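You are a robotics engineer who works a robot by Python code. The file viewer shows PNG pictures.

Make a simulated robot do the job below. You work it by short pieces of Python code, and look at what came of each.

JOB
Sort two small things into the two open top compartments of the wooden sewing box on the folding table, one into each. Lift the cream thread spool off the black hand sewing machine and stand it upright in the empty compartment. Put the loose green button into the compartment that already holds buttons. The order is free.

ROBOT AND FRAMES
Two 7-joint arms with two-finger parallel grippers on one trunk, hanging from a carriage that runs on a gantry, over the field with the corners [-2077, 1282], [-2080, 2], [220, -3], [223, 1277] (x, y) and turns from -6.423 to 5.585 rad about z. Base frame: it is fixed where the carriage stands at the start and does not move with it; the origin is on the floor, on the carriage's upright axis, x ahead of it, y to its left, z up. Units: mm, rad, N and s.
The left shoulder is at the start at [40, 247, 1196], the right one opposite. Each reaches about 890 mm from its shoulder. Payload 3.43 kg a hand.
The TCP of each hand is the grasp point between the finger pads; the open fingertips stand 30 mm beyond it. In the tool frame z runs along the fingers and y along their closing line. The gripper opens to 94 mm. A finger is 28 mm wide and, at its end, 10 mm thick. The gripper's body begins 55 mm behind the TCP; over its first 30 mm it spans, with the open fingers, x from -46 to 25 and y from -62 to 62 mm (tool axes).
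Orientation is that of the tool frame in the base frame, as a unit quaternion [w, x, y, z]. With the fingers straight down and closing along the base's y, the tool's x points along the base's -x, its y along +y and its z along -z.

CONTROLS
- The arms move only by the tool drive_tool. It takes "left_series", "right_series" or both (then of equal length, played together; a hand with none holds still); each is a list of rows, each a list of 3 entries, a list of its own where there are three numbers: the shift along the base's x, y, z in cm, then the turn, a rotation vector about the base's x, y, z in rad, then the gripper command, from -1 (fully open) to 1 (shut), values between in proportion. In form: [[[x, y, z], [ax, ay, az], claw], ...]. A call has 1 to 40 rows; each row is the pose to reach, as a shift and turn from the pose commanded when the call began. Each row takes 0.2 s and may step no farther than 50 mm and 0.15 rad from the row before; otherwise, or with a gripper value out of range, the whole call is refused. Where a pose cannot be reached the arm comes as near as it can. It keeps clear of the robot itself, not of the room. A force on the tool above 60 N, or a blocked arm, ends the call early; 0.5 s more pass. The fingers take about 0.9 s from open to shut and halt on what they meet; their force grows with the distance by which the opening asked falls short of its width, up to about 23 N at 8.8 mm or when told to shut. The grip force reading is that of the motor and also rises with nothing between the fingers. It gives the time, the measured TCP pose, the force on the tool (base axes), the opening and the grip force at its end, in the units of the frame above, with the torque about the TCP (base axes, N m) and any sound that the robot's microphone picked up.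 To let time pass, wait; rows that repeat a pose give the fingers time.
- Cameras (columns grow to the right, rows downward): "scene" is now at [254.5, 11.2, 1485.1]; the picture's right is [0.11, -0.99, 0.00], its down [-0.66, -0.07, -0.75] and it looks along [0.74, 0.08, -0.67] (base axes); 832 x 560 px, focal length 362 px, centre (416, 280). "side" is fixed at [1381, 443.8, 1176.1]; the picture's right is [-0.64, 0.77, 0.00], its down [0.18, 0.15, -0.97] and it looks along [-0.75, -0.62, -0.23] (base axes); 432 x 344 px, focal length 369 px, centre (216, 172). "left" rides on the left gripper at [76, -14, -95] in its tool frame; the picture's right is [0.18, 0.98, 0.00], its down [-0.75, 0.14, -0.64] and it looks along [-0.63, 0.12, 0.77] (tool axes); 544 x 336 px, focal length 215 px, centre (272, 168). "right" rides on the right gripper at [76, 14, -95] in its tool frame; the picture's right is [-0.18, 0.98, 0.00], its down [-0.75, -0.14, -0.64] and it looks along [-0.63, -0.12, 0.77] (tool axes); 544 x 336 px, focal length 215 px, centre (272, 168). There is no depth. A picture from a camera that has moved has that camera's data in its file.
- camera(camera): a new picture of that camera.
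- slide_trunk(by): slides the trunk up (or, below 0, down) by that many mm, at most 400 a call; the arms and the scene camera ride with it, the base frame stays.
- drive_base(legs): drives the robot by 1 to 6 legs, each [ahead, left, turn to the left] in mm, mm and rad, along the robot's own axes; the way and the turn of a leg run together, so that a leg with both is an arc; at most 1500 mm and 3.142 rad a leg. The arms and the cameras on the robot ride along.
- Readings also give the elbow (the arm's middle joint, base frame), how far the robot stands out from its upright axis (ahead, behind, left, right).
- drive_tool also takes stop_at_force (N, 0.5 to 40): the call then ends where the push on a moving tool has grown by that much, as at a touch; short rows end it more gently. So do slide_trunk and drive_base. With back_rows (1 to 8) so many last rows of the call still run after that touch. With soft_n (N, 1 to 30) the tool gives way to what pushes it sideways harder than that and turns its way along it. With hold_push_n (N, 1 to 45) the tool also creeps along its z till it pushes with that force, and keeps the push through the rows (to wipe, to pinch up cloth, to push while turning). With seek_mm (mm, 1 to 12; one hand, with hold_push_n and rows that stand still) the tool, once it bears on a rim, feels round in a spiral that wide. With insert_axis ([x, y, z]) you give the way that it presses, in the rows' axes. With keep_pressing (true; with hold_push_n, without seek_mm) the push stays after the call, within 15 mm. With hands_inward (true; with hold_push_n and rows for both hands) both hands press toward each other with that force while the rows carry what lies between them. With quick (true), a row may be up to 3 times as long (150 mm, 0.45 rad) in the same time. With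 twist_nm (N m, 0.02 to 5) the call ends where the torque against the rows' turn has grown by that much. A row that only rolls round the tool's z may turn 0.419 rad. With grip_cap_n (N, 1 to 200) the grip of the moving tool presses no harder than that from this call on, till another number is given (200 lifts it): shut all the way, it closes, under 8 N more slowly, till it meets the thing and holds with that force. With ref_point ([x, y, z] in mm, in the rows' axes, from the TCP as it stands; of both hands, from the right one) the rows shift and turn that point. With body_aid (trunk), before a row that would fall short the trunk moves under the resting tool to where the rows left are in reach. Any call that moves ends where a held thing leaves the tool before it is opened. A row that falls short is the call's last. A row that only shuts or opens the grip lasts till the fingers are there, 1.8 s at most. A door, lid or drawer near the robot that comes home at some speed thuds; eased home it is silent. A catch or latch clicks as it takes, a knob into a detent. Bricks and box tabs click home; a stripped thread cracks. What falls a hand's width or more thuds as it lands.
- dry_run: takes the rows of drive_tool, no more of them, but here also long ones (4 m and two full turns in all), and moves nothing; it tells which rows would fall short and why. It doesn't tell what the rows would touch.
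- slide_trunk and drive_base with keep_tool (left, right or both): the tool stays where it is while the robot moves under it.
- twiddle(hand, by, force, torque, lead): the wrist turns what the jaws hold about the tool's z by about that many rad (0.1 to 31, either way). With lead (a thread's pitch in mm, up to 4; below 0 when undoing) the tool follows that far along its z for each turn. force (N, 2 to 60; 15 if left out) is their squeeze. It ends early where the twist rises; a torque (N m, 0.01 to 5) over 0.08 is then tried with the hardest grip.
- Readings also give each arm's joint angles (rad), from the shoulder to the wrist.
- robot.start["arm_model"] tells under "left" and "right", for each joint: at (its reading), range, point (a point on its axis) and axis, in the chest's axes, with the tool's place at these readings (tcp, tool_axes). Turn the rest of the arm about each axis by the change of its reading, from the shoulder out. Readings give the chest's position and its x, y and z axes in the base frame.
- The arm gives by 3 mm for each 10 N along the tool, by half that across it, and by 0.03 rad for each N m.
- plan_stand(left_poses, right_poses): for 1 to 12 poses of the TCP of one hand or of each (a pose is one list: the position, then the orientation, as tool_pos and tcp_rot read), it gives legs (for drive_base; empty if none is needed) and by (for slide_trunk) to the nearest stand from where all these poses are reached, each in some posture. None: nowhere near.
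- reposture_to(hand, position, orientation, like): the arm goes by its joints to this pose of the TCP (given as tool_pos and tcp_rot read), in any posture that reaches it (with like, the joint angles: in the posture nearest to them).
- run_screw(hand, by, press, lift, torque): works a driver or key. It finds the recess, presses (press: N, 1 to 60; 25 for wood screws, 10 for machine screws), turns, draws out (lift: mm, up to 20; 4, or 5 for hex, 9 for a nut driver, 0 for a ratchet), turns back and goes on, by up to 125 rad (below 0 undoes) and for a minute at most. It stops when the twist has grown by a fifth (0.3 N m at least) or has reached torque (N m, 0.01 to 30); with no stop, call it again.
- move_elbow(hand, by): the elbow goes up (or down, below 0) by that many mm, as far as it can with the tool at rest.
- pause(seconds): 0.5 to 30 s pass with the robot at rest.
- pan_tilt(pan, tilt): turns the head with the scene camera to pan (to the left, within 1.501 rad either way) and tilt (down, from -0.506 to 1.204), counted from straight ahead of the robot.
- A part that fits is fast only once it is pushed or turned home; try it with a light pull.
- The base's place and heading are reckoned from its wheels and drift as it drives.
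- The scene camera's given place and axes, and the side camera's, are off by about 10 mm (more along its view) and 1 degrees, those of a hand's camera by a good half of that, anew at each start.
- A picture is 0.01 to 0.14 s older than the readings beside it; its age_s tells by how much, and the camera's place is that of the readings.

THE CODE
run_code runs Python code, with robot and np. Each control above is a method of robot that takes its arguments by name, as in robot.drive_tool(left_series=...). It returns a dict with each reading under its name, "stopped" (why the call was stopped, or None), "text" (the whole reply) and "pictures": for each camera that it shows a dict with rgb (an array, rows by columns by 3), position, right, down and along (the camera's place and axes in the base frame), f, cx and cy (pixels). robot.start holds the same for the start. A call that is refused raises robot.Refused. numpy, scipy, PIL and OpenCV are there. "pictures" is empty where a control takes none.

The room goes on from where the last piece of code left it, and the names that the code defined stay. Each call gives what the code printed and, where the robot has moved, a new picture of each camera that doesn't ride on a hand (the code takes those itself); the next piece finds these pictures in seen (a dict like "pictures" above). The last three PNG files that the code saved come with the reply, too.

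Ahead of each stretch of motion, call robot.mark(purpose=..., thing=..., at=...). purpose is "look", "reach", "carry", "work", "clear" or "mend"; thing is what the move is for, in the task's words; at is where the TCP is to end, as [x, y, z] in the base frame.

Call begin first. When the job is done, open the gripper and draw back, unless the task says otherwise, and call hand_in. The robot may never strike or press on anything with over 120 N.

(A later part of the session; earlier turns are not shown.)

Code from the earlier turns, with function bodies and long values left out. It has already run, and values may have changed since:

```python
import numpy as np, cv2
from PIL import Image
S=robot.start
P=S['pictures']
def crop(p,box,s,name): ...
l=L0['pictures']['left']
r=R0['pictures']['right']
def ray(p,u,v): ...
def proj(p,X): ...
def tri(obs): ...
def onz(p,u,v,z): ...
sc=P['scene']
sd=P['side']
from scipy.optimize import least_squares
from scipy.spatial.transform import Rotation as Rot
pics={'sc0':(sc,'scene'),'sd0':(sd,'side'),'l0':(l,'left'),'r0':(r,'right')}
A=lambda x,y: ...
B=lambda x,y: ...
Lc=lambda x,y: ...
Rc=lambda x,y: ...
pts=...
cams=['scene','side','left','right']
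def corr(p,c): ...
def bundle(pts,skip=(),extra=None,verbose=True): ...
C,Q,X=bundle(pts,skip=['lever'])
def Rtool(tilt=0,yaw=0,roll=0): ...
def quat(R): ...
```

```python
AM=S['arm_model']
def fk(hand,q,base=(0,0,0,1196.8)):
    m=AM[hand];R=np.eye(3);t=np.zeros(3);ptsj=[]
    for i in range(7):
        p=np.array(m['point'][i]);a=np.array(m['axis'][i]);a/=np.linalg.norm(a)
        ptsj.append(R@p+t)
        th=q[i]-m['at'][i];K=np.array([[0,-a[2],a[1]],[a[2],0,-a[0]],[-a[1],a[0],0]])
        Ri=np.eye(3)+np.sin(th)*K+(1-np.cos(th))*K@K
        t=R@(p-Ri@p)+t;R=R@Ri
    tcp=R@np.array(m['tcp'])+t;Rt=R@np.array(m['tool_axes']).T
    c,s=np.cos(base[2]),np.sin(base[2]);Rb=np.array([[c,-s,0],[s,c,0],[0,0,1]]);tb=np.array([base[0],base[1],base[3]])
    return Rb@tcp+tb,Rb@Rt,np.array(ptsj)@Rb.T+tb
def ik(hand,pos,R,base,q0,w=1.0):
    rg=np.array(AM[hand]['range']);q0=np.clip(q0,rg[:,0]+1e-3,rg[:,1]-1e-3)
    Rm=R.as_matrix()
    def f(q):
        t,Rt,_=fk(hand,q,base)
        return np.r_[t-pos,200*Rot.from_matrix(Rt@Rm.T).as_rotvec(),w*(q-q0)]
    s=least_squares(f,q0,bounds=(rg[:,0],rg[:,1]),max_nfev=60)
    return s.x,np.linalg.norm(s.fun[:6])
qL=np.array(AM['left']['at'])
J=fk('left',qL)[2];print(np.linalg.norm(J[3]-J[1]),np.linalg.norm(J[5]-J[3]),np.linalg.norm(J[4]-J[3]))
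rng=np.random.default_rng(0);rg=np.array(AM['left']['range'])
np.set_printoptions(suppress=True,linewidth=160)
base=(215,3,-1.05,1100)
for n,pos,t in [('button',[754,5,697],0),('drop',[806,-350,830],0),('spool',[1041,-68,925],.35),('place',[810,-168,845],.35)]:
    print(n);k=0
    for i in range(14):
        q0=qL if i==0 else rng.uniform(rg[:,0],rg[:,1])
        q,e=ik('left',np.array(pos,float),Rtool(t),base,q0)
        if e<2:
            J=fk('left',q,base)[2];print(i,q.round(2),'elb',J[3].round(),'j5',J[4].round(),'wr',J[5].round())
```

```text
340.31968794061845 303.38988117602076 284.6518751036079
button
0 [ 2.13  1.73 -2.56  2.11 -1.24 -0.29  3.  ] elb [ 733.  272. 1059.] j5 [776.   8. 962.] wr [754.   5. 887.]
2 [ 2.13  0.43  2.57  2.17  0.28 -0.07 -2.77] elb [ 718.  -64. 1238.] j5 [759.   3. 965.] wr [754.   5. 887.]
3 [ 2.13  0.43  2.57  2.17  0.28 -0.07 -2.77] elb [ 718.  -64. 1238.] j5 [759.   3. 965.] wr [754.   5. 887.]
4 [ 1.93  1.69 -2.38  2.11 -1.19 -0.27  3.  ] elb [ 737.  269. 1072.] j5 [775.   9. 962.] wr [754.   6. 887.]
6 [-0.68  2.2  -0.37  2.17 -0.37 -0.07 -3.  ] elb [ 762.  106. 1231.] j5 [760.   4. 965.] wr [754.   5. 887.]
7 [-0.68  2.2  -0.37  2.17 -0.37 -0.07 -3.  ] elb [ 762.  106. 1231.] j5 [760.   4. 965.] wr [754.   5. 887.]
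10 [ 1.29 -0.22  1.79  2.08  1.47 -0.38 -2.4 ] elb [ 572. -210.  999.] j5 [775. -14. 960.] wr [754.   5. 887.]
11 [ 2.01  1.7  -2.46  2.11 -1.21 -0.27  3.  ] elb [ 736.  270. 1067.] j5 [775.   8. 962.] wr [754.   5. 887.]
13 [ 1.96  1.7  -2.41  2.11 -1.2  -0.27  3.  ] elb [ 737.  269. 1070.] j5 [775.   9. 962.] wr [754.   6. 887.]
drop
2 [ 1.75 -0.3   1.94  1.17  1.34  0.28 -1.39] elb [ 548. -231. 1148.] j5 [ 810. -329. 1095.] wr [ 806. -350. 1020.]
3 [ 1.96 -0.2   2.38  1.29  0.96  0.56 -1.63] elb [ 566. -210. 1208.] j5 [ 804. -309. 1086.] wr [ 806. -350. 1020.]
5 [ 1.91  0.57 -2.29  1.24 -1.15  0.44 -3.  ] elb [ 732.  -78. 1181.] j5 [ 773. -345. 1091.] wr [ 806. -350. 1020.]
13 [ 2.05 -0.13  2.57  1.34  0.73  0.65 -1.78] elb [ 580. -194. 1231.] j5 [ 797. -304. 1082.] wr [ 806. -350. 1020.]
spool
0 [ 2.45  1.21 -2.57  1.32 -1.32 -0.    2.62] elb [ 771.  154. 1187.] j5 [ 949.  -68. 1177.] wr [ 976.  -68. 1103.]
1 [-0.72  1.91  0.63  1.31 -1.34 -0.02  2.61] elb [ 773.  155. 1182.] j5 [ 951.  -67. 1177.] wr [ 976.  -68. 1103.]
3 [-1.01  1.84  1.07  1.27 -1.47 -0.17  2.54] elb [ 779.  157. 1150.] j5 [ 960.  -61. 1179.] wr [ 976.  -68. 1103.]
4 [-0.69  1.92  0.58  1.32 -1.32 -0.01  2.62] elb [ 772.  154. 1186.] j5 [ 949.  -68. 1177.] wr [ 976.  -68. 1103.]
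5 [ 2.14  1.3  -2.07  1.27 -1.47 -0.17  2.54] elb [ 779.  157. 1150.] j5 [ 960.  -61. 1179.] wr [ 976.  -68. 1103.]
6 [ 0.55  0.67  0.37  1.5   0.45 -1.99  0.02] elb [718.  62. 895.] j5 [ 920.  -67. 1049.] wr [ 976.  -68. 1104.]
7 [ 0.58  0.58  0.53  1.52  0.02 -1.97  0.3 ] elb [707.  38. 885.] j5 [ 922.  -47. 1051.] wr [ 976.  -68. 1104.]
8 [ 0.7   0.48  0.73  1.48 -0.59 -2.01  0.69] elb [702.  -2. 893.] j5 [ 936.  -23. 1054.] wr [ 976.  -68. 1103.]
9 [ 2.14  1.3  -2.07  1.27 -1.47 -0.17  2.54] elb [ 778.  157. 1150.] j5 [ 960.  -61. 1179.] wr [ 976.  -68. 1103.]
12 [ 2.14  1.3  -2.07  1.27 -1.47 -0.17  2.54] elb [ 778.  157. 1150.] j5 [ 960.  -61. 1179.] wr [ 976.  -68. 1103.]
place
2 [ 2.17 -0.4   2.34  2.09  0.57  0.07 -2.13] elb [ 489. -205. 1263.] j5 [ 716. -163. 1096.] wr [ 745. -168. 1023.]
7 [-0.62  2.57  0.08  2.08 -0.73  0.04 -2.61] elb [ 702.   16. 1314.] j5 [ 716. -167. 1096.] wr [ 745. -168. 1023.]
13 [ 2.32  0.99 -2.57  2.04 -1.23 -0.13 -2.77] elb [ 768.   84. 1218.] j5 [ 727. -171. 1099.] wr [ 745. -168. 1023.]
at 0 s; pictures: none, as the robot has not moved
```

```python
from scipy.optimize import minimize
def ikm(pos,R,base,q0):
    # best joint-limit margin in the present posture family
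    Rm=R.as_matrix();pos=np.array(pos,float)
    def eq(x):
        t,Rt,_=fk('left',x[:7],base)
        return np.r_[(t-pos)/200,Rot.from_matrix(Rt@Rm.T).as_rotvec()]
    s=minimize(lambda x:-x[7],np.r_[q0,0],jac=lambda x:np.r_[np.zeros(7),-1],method='SLSQP',constraints=[{'type':'eq','fun':eq},{'type':'ineq','fun':lambda x:np.r_[x[:7]-rg[:,0]-x[7],rg[:,1]-x[:7]-x[7]]}],options={'maxiter':25,'ftol':1e-4})
    ok=np.linalg.norm(eq(s.x))<0.01
    return (s.x[7] if ok else -9),s.x[:7]
q00=np.array([2.0,1.0,-2.3,1.4,-1.2,0.3,2.4])
import time;t0=time.time()
for h in (-0.5,-0.75,-1.0):
  for z in (1197,1100,1000):
    base=(217,3,h,z);out=[]
    for pos,t,y in [([754,5,697],0,-.4),([754,5,1070],0,-.4),([806,-355,1030],0,-.4),([806,-355,830],0,-.4),([1041,-68,925],.3,-.2),([1041,-68,925],.5,-.2),([1041,-68,1060],.5,-.2),([810,-168,1060],.5,-.2),([810,-168,845],.5,-.2),([810,-168,845],.5,-.5),([810,-168,845],.3,-.5)]:
        m,q=ikm(pos,Rtool(t,y),base,q00);out.append(round(float(m),2))
    print(h,z,out)
print(time.time()-t0)
```

```text
-0.5 1197 [0.49, 0.25, -9.0, -9.0, 0.06, 0.52, 0.39, -0.03, 0.17, 0.44, 0.4]
-0.5 1100 [0.36, 0.18, -9.0, -9.0, -0.04, 0.43, 0.28, 0.02, 0.02, 0.3, 0.32]
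-0.5 1000 [0.27, 0.05, -9.0, -9.0, -0.34, 0.33, -0.35, 0.11, -0.03, 0.24, 0.28]
-0.75 1197 [0.47, 0.06, -0.01, 0.0, 0.39, 0.49, 0.33, -0.18, 0.0, 0.35, 0.32]
-0.75 1100 [0.33, -0.0, -0.27, 0.16, 0.28, 0.37, 0.23, -0.12, -0.15, 0.19, 0.22]
-0.75 1000 [0.22, -0.1, -0.45, -0.0, 0.16, 0.26, 0.12, 0.01, -0.19, 0.12, 0.18]
-1.0 1197 [0.51, -0.53, 0.2, 0.28, 0.32, 0.41, 0.16, -0.3, -0.12, 0.3, 0.27]
-1.0 1100 [0.33, -0.41, 0.09, 0.21, 0.16, 0.22, 0.05, -0.21, -0.29, 0.11, 0.15]
-1.0 1000 [0.23, -0.39, -0.41, 0.2, 0.04, 0.08, -0.02, -0.06, -0.31, 0.04, 0.11]
2.2425878047943115
at 0 s; pictures: none, as the robot has not moved
```

```python
def emul(wps,h,dz=0,bx=217,by=3):
    p0=np.array(S['left_tool_pos']);R0_=Rtool()
    Rb=Rot.from_euler('z',h);rows=[]
    for pos,t,y in wps:
        p=Rb.inv().apply(np.array(pos,float)-[bx,by,dz]);R=Rb.inv()*Rtool(t,y)
        rows.append([list((p-p0)/10),list((R*R0_.inv()).as_rotvec()),0])
    return robot.dry_run(left_series=rows)
wps=[([690,40,1030],.22,-1.1),([745,15,760],.22,-1.1),([750,10,697],.22,-1.1),([740,20,760],.22,-1.1),([640,0,880],.22,-1.0),([620,-200,980],.22,-.6),([804,-355,1000],.22,-.25),([804,-355,828],.22,-.25),([804,-355,1000],.22,-.25),
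([930,-160,1040],.35,-.3),([1041,-68,990],.35,-.3),([1041,-68,930],.35,-.3),([1041,-68,1000],.35,-.3),([950,-160,1000],.35,-.3),([815,-172,960],.35,-.3),([815,-172,850],.35,-.3),([790,-160,1030],.35,-.4)]
for h in (-.75,-.9,-1.05):
    o=emul(wps,h);print(h,o['text'],[k for k in o])
```

```text
-0.75 left hand would fall short: row 1, 6, 7 (row 1: joint 3, 4, 5 at its end (1 is at the shoulder); short by 7.0 mm and 0.0 rad; another posture of the arm reaches the last pose; with body_aid the robot looks for a place from which the rows are in reach) ['stopped', 'text', 'left hand would fall short', 'pictures']
-0.9 left hand would fall short: row 1, 2, 5, 6, 7, 15, 17 (row 1: joint 1, 4, 5 at its end (1 is at the shoulder); short by 99.0 mm and 0.052 rad; the last pose is in reach with the trunk moved by -100.0 mm; with body_aid the robot looks for a place from which the rows are in reach) ['stopped', 'text', 'left hand would fall short', 'pictures']
-1.05 left hand would fall short: row 1, 2, 3, 4, 5, 6, 7, 8, 9, 15, 16, 17 (row 1: joint 1, 4, 5 at its end (1 is at the shoulder); short by 183.0 mm and 0.087 rad; another posture of the arm reaches the last pose; with body_aid the robot looks for a place from which the rows are in reach) ['stopped', 'text', 'left hand would fall short', 'pictures']
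at 0 s; pictures: scene, side
```

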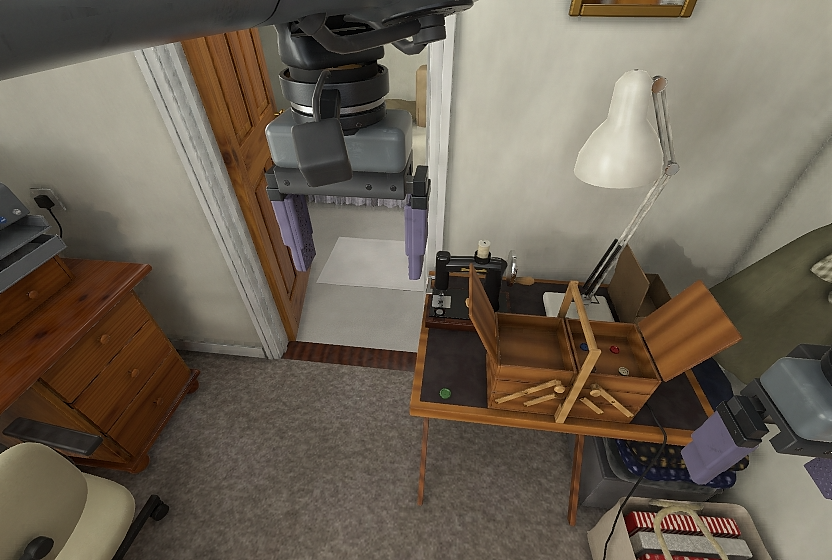

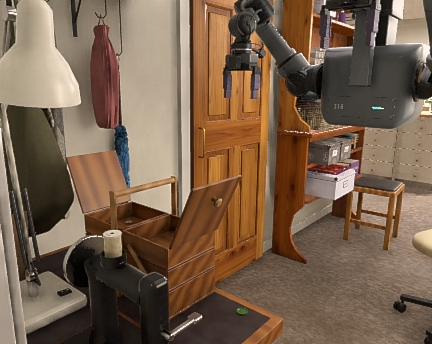

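```python
yaws=[-1.3,-1.1,-.9,-.7,-.5,-.3]
print(yaws)
for h in (-0.7,-0.8,-0.9):
    base=(217,3,h,1197);print('h',h)
    for pos,t in [([760,50,1060],.22),([720,40,950],.22),([745,20,820],.22),([750,10,697],.22),([650,0,880],.22),([640,-150,950],.22),([780,-100,1060],.22),([800,-250,1030],.22),([804,-360,1000],.22),([804,-360,920],.22),([804,-360,828],.22),([1041,-68,990],.35),([1041,-68,930],.35),([815,-172,960],.35),([815,-172,850],.35)]:
        print(pos,[round(float(ikm(pos,Rtool(t,y),base,q00)[0]),2) for y in yaws])
```

```text
[-1.3, -1.1, -0.9, -0.7, -0.5, -0.3]
h -0.7
[760, 50, 1060] [0.03, 0.03, 0.03, 0.03, 0.03, 0.03]
[720, 40, 950] [0.18, 0.16, 0.14, 0.12, 0.12, -0.03]
[745, 20, 820] [0.43, 0.41, 0.4, 0.39, 0.38, 0.2]
[750, 10, 697] [0.71, 0.69, 0.68, 0.67, 0.64, 0.49]
[650, 0, 880] [0.08, 0.07, 0.05, 0.05, -0.09, -0.34]
[640, -150, 950] [0.31, 0.3, 0.15, -0.06, -0.27, -0.49]
[780, -100, 1060] [0.31, 0.3, 0.29, 0.28, 0.17, -0.0]
[800, -250, 1030] [0.41, 0.4, 0.38, 0.36, 0.22, 0.08]
[804, -360, 1000] [0.4, 0.39, 0.38, 0.35, 0.31, 0.2]
[804, -360, 920] [0.45, 0.44, 0.42, 0.4, 0.34, 0.23]
[804, -360, 828] [0.48, 0.47, 0.45, 0.42, 0.38, 0.31]
[1041, -68, 990] [0.39, 0.42, 0.42, 0.42, 0.4, 0.37]
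[1041, -68, 930] [0.46, 0.49, 0.49, 0.49, 0.47, 0.44]
[815, -172, 960] [0.49, 0.47, 0.45, 0.41, 0.23, 0.05]
[815, -172, 850] [0.59, 0.58, 0.55, 0.51, 0.34, 0.16]
h -0.8
[760, 50, 1060] [-0.26, -0.26, -0.24, -0.21, -0.17, -0.15]
[720, 40, 950] [0.11, 0.09, 0.07, -0.03, -0.01, -0.04]
[745, 20, 820] [0.37, 0.35, 0.33, 0.32, 0.32, 0.2]
[750, 10, 697] [0.65, 0.63, 0.62, 0.61, 0.61, 0.5]
[650, 0, 880] [0.01, -0.01, -0.02, -0.02, -0.12, -0.38]
[640, -150, 950] [0.23, 0.22, 0.09, -0.12, -0.34, -0.56]
[780, -100, 1060] [0.24, 0.23, 0.22, 0.21, 0.14, -0.04]
[800, -250, 1030] [0.38, 0.37, 0.35, 0.33, 0.18, 0.03]
[804, -360, 1000] [0.4, 0.39, 0.38, 0.36, 0.26, 0.14]
[804, -360, 920] [0.45, 0.44, 0.43, 0.4, 0.29, 0.18]
[804, -360, 828] [0.51, 0.5, 0.49, 0.46, 0.37, 0.27]
[1041, -68, 990] [0.38, 0.4, 0.4, 0.39, 0.37, 0.34]
[1041, -68, 930] [0.46, 0.48, 0.48, 0.47, 0.45, 0.42]
[815, -172, 960] [0.46, 0.44, 0.41, 0.38, 0.19, 0.0]
[815, -172, 850] [0.59, 0.57, 0.54, 0.49, 0.31, 0.12]
h -0.9
[760, 50, 1060] [0.18, 0.15, 0.13, 0.11, 0.1, 0.09]
[720, 40, 950] [0.05, 0.03, 0.01, -0.01, -0.02, -0.03]
[745, 20, 820] [0.31, 0.29, 0.27, 0.26, 0.25, 0.2]
[750, 10, 697] [0.59, 0.57, 0.55, 0.54, 0.54, 0.53]
[650, 0, 880] [-0.05, -0.07, -0.08, -0.09, -0.13, -0.41]
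[640, -150, 950] [0.14, 0.14, 0.04, -0.19, -0.41, -0.64]
[780, -100, 1060] [0.14, 0.13, 0.13, 0.12, 0.11, -0.07]
[800, -250, 1030] [0.34, 0.33, 0.32, 0.3, 0.14, -0.02]
[804, -360, 1000] [0.39, 0.38, 0.37, 0.35, 0.22, 0.09]
[804, -360, 920] [0.45, 0.44, 0.42, 0.38, 0.25, 0.13]
[804, -360, 828] [0.52, 0.51, 0.49, 0.45, 0.33, 0.22]
[1041, -68, 990] [0.34, 0.35, 0.35, 0.35, 0.33, 0.3]
[1041, -68, 930] [0.44, 0.45, 0.45, 0.44, 0.42, 0.39]
[815, -172, 960] [0.41, 0.39, 0.36, 0.33, 0.16, -0.04]
[815, -172, 850] [0.58, 0.56, 0.52, 0.48, 0.29, 0.09]
at 0 s; pictures: none, as the robot has not moved
```

```python
wps=[([755,50,1080],.15,-.9),([745,55,940],.22,-1.1),([745,25,780],.22,-1.1),([750,10,697],.22,-1.1),([748,30,780],.22,-1.1),([755,50,960],.22,-1.0),([770,0,1055],.22,-.9),([800,-250,1040],.22,-.6),([804,-358,990],.22,-.4),([804,-358,828],.22,-.4),([804,-358,1000],.22,-.4),
([930,-170,1040],.35,-.4),([1035,-66,1000],.35,-.4),([1035,-66,930],.35,-.4),([1035,-66,1000],.35,-.4),([950,-160,1000],.35,-.4),([815,-172,940],.35,-.4),([815,-172,850],.35,-.4),([800,-165,1030],.35,-.5)]
for h in (-.45,-.5,-.55,-.6,-.65):
    o=emul(wps,h);print(h,o['text'])
    print([round(float(ikm(p,Rtool(t,y),(217,3,h,1197),q00)[0]),2) for p,t,y in wps])
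h=-.55
for p,t,y in wps:
    m,q=ikm(p,Rtool(t,y),(217,3,h,1197),q00);J=fk('left',q,(217,3,h,1197))[2]
    print(p,q.round(2),J[3].round(),J[4].round(),J[5].round())
```

```text
-0.45 left hand would fall short: row 9, 10, 11 (row 9: joint 2, 3 at its end (1 is at the shoulder); short by 26.0 mm and 0.035 rad; another posture of the arm reaches the last pose; with body_aid the robot looks for a place from which the rows are in reach)
[0.27, 0.39, 0.57, 0.67, 0.57, 0.37, 0.35, 0.38, -0.28, -9.0, -0.28, 0.37, 0.29, 0.32, 0.29, 0.4, 0.27, 0.36, 0.27]
-0.5 left hand would fall short: row 9, 10, 11 (row 9: joint 2, 3 at its end (1 is at the shoulder); short by 10.0 mm and 0.017 rad; another posture of the arm reaches the last pose; with body_aid the robot looks for a place from which the rows are in reach)
[0.23, 0.36, 0.57, 0.68, 0.57, 0.34, 0.32, 0.37, -0.12, -0.49, -0.13, 0.37, 0.38, 0.45, 0.38, 0.4, 0.25, 0.33, 0.25]
-0.55 left hand would fall short: row 10 (row 10: joint 3 at its end (1 is at the shoulder); short by 51.0 mm and 0.0 rad; another posture of the arm reaches the last pose; with body_aid the robot looks for a place from which the rows are in reach)
[0.19, 0.33, 0.57, 0.69, 0.57, 0.31, 0.29, 0.35, 0.06, -0.24, 0.05, 0.37, 0.39, 0.46, 0.39, 0.39, 0.22, 0.31, 0.23]
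-0.6 every row is in reach
[0.14, 0.29, 0.54, 0.7, 0.55, 0.27, 0.25, 0.33, 0.18, 0.04, 0.17, 0.36, 0.39, 0.46, 0.39, 0.39, 0.2, 0.29, 0.21]
-0.65 every row is in reach
[0.09, 0.24, 0.51, 0.72, 0.51, 0.22, 0.21, 0.31, 0.28, 0.23, 0.28, 0.35, 0.38, 0.46, 0.38, 0.38, 0.18, 0.27, 0.18]
[755, 50, 1080] [ 2.59  0.98 -2.37  2.1  -1.27  0.4   2.22] [ 629.  354. 1362.] [ 700.   80. 1336.] [ 737.   72. 1268.]
[745, 55, 940] [ 2.14  1.18 -2.24  2.17 -1.14  0.01  1.97] [ 657.  378. 1262.] [ 718.  107. 1202.] [ 726.   92. 1125.]
[745, 25, 780] [ 1.49  1.05 -2.    1.93 -0.9  -0.27  1.81] [ 689.  331. 1168.] [ 739.   81. 1040.] [726.  62. 965.]
[750, 10, 697] [ 1.21  0.94 -1.88  1.72 -0.78 -0.32  1.68] [ 690.  302. 1110.] [747.  70. 955.] [731.  47. 882.]
[748, 30, 780] [ 1.49  1.06 -1.99  1.93 -0.9  -0.26  1.8 ] [ 687.  335. 1169.] [ 741.   87. 1040.] [729.  67. 965.]
[755, 50, 960] [ 2.2   1.14 -2.26  2.15 -1.16  0.05  2.08] [ 658.  371. 1277.] [ 720.   99. 1221.] [ 733.   85. 1145.]
[770, 0, 1055] [ 2.41  0.91 -2.28  2.05 -1.18  0.29  2.29] [ 654.  322. 1352.] [ 712.   46. 1310.] [ 744.   33. 1240.]
[800, -250, 1040] [ 2.07  0.16 -2.16  1.27 -1.11  0.43  2.65] [ 654.   56. 1345.] [ 721. -215. 1288.] [ 766. -227. 1225.]
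[804, -358, 990] [ 1.82 -0.35 -2.51  0.51 -1.05  0.79  2.77] [ 574.  -82. 1249.] [ 700. -336. 1218.] [ 766. -342. 1175.]
[804, -358, 828] [ 1.47 -0.4  -2.8   0.33 -0.71  0.79  3.02] [ 564.  -88. 1138.] [ 703. -322. 1055.] [ 766. -342. 1013.]
[804, -358, 1000] [ 1.83 -0.35 -2.52  0.49 -1.06  0.81  2.76] [ 572.  -83. 1252.] [ 699. -337. 1226.] [ 766. -342. 1185.]
[930, -170, 1040] [ 2.01  0.33 -2.2   1.12 -1.1   0.3   2.55] [ 684.  105. 1321.] [ 825. -140. 1282.] [ 870. -145. 1218.]
[1035, -66, 1000] [ 1.84  0.43 -2.18  0.75 -1.08  0.35  2.16] [ 707.  129. 1265.] [ 930.  -46. 1242.] [ 975.  -41. 1178.]
[1035, -66, 930] [ 1.71  0.44 -2.11  0.74 -1.01  0.26  2.14] [ 713.  130. 1224.] [ 935.  -42. 1176.] [ 975.  -41. 1108.]
[1035, -66, 1000] [ 1.84  0.43 -2.18  0.75 -1.08  0.35  2.16] [ 707.  129. 1265.] [ 930.  -46. 1242.] [ 975.  -41. 1178.]
[950, -160, 1000] [ 1.92  0.35 -2.17  1.05 -1.07  0.25  2.48] [ 695.  106. 1291.] [ 848. -130. 1244.] [ 890. -135. 1178.]
[815, -172, 940] [ 1.76  0.49 -1.86  1.55 -1.24 -0.16  2.78] [ 713.  142. 1246.] [ 742. -136. 1195.] [ 755. -147. 1118.]
[815, -172, 850] [ 1.54  0.48 -1.82  1.47 -1.15 -0.31  2.69] [ 715.  137. 1180.] [ 754. -135. 1106.] [ 755. -147. 1028.]
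[800, -165, 1030] [ 2.02  0.5  -1.96  1.67 -1.24  0.05  2.77] [ 695.  160. 1322.] [ 716. -120. 1281.] [ 743. -134. 1208.]
at 0 s; pictures: scene, side
```

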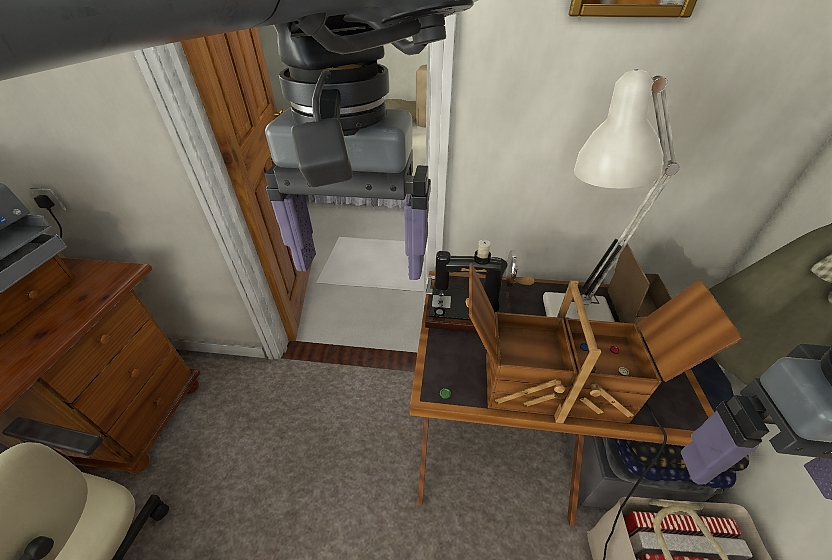

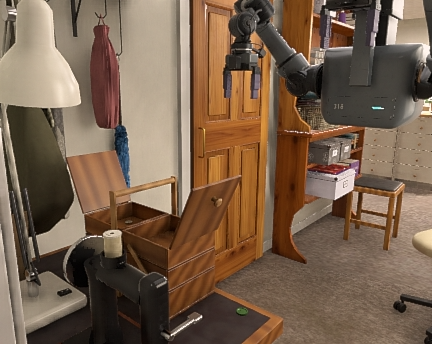

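```python
robot.mark(purpose="reach",thing="loose green button",at=[751,10,697])
o=robot.drive_base(legs=[[204.3,74.9,-0.664]])
print(o['text']);last=o
l1=robot.camera(camera='left')['pictures']['left']
r1=robot.camera(camera='right')['pictures']['right']
crop(l1,(0,0,544,336),3,'a.png');crop(r1,(0,0,544,336),2,'b.png')
```

```text
clock: 2.3
left_tool_pos: [673.2, -226.0, 1292.9]
left_tcp_rot: [0.0, 0.324, 0.946, 0.0]
left_wrist_force: [-0.4, -0.1, 0.7]
left_torque: [0.02, 0.01, -0.02]
left_finger_gap: 93.9
left_gripper_force: 0.1
left_joint angles: [2.637, -0.075, -2.499, 1.143, -1.459, 1.33, 2.292]
left_elbow: [507.3, 28.1, 1477.4]
right_tool_pos: [375.7, -457.6, 1165.2]
right_tcp_rot: [0.0, 0.324, 0.946, -0.001]
right_wrist_force: [-0.5, 0.6, 0.8]
right_torque: [-0.01, 0.0, 0.03]
right_finger_gap: 93.9
right_gripper_force: 0.1
right_joint angles: [-0.328, 2.531, 0.649, 2.012, -1.169, 0.822, 2.676]
right_elbow: [70.9, -426.3, 1463.1]
trunk travel left (down, up): [-589.0, 192.0]
robot x, y, heading: [210.4, 8.4, -0.662]
stands out: [566.0, 94.0, 310.0, 506.0]
chest position: [208.3, 5.6, 1196.8]
chest axes: [[0.7899, -0.6133, 0.0001], [0.6133, 0.7899, 0.0], [-0.0001, 0.0001, 1.0]]
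head pan, tilt: [0.108, 0.728]
at 2 s; pictures: scene, side, a.png, b.png
```

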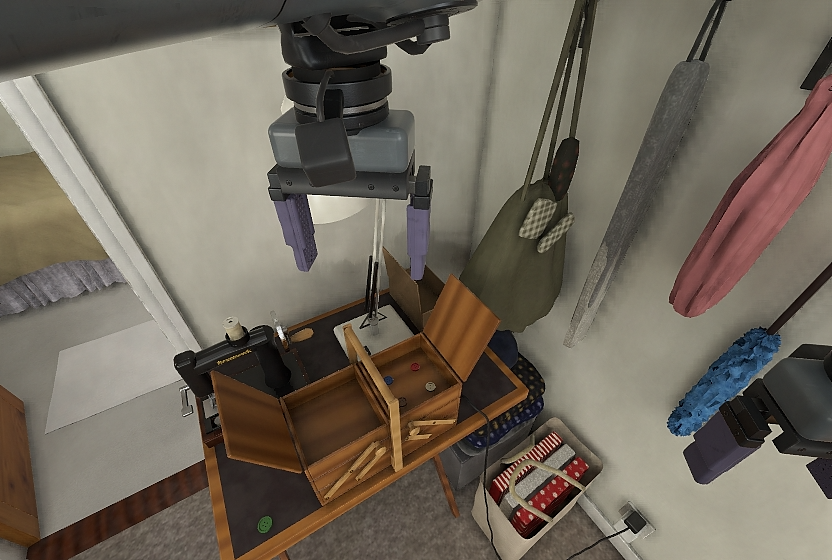

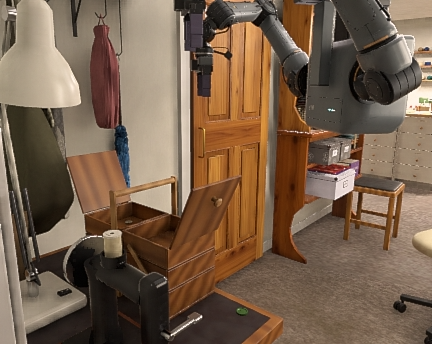

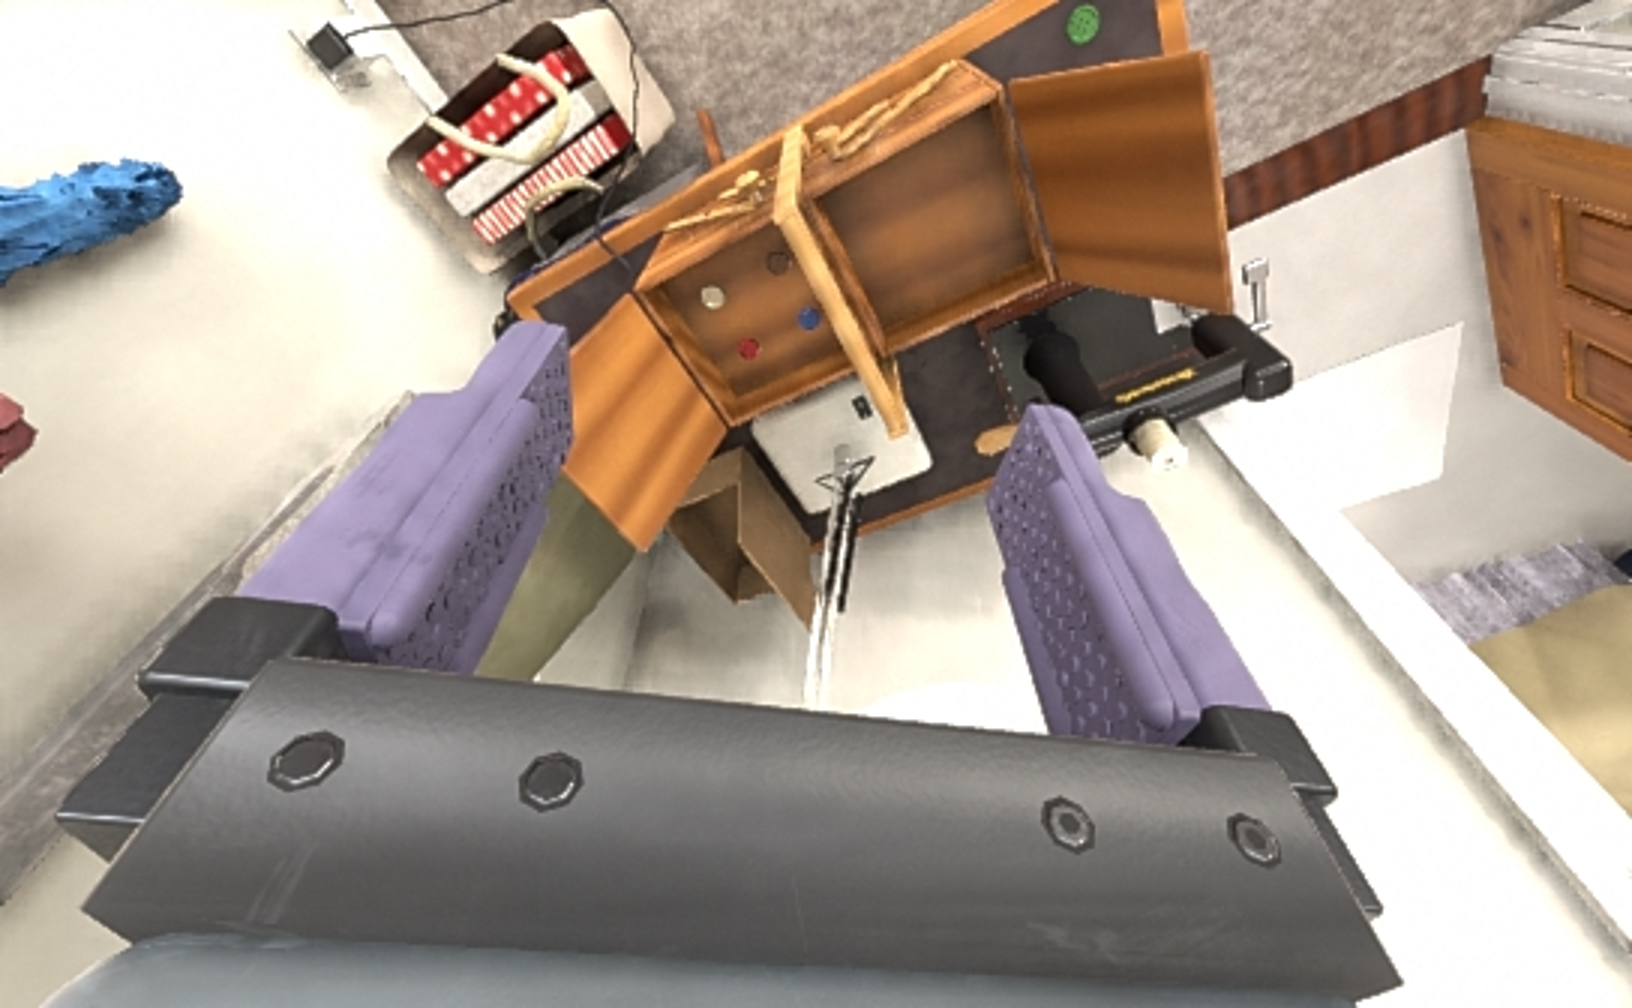

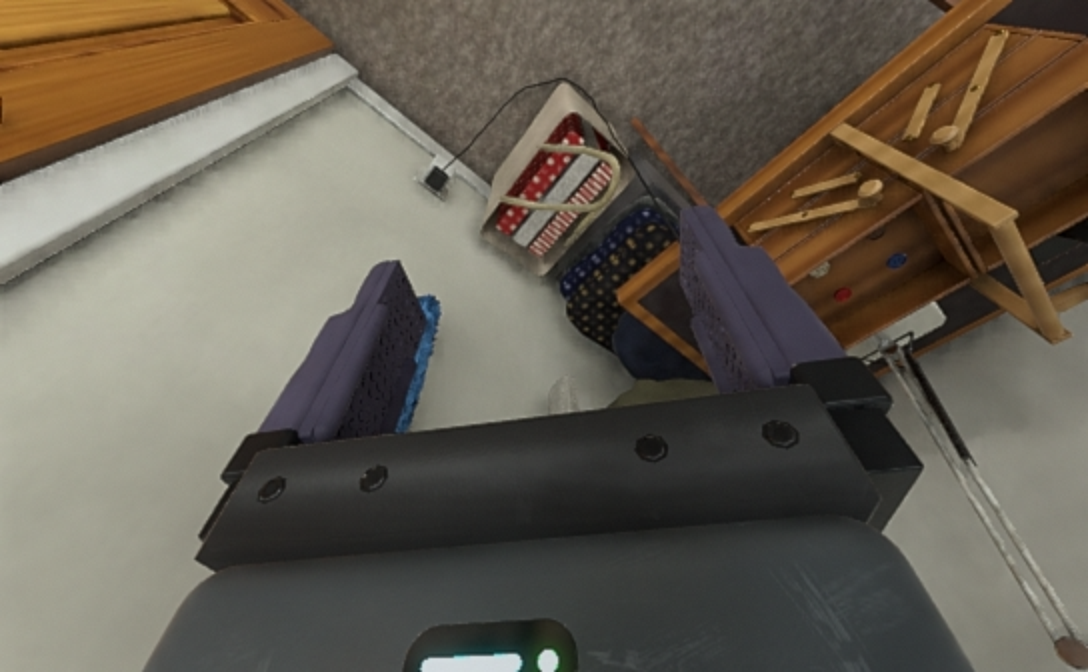

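```python
sc1=seen['scene'];sd1=seen['side']
pics.update({'sc1':(sc1,'scene'),'l1':(l1,'left'),'r1':(r1,'right')})
L1=lambda x,y:('l1',x/3,y/3)
R1=lambda x,y:('r1',x/2,y/2)
add={'green':[L1(1083,23)],'spooltop':[L1(1168,459)],'blue':[L1(809,318),R1(897,260.5)],'red':[L1(749,349),R1(843,295)],'white':[L1(712,296),R1(820,269)],
'lidLF':[L1(1207,53)],'lidLB':[L1(1231,314)],'lidRB':[L1(643,550)],'hF':[L1(786,215),R1(1006,220)],'hB':[L1(898,434),R1(1060,339)],'knobL':[L1(826,135),R1(945,135)],'knobR':[L1(747,178),R1(871,188)]}
for k,v in add.items(): pts[k]+=v
pts['brown']=[L1(779,262),Lc(560,380)]
C,Q,X=bundle(pts,skip=['lever'])
crop(sc1,(160,260,540,560),4,'a.png')
def Rq(q): return Rot.from_quat([q[1],q[2],q[3],q[0]])
def overlay(p,box,s,name,polys,col=(255,0,0)):
    im=np.array(Image.fromarray(p['rgb']).crop(box).resize(((box[2]-box[0])*s,(box[3]-box[1])*s),Image.BICUBIC))
    for pl in polys:
        uv=(proj(p,np.array(pl))-box[:2])*s
        cv2.polylines(im,[np.round(uv).astype(np.int32)],False,col,1,cv2.LINE_AA)
    Image.fromarray(im).save(name)
def fingers(o):
    R=Rq(o['left_tcp_rot']);t=np.array(o['left_tool_pos']);g=o['left_finger_gap']/2
    return [R.apply([[14,s*g,-20],[14,s*g,30],[-14,s*g,30],[-14,s*g,-20],[-14,s*g,30],[-14,s*(g+10),30],[14,s*(g+10),30],[14,s*g,30]])+t for s in(-1,1)]
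overlay(Q['l1'],(110,80,430,260),5,'b.png',fingers(last))
overlay(Q['sc1'],(250,100,450,300),6,'c.png',fingers(last))
```

```text
scene [-3.1  2.1  2.7] [ 0.0069 -0.0126 -0.002 ]
side [-1.5  0.3 -2.5] [ 0.0038 -0.0051 -0.0169]
left [-0.2 -2.1  2.2] [0.0004 0.0058 0.0027]
right [-1.7  2.3 -6.3] [-0.0032 -0.0013  0.0055]
green [753.7   5.7 668.1] +- [4.5 3.  5.8] [0.1, 0.2, 0.2, 0.5]
spooltop [1042.1  -67.2  930.2] +- [5.3 3.4 4.2] [0.1, 0.2, 0.2, 0.5]
inset [728.3  66.3 665.6] +- [4.4 3.1 5.8] [0.5, 0.1, 0.3, 0.3]
blue [ 837.2 -312.7  794. ] +- [4.9 2.7 5.8] [0.2, 0.2, 0.3, 0.1, 0.2]
red [ 838.8 -381.3  792.7] +- [5.1 2.9 6. ] [0.2, 0.2, 0.2, 0.0]
white [ 776.2 -383.3  795.2] +- [4.3 2.8 5.7] [0.1, 0.2, 0.2, 0.3, 0.1, 0.6]
lidLF [729.5 -27.  982.8] +- [3.7 2.5 4.2] [0.3, 0.4, 0.5, 0.1]
lidLB [885.1 -28.3 983.5] +- [4.5 3.  4.1] [0.6, 0.2, 0.4, 0.4]
lidRF [ 730.4 -499.9  983.3] +- [4.2 3.7 5.4] [0.3, 0.5]
lidRB [ 885.5 -500.2  980.6] +- [4.9 3.8 5.1] [0.2, 0.3, 0.3]
hF [ 711.  -263.4  934.9] +- [3.7 2.2 4.8] [0.2, 0.6, 1.0, 0.3, 0.7, 0.1]
hB [ 905.1 -265.   934.8] +- [4.8 2.9 4.7] [0.5, 0.4, 0.2, 0.3]
boxLB [ 884.7 -101.4  834.2] +- [5.1 3.7 5. ] [1.0, 0.8]
boxLFbot [725.8 -98.8 671.5] +- [4.3 2.8 6.1] [0.2, 0.3, 0.5]
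boxRF [ 730.9 -426.5  836. ] +- [4.2 3.1 5.8] [0.4, 0.1, 0.7, 0.3]
boxRB [ 885.5 -427.8  835.3] +- [5.  3.6 5.6] [0.6, 0.1, 0.9]
knobL [ 702.2 -227.4  812.6] +- [3.8 2.2 5.4] [0.4, 0.3, 0.1, 0.5, 0.2]
knobR [ 701.4 -298.5  812.7] +- [3.8 2.2 5.5] [0.1, 0.3, 0.4, 0.2, 0.1]
midB [ 883.9 -262.2  835.4] +- [5.  3.2 5.3] [0.5, 0.5]
midF [ 731.  -264.1  835.3] +- [4.2 2.6 5.5] [0.7, 0.3, 0.5]
brown [ 777.4 -313.5  791.8] +- [4.8 3.4 7.7] [0.3, 0.3]
at 2 s; pictures: a.png, b.png, c.png
```

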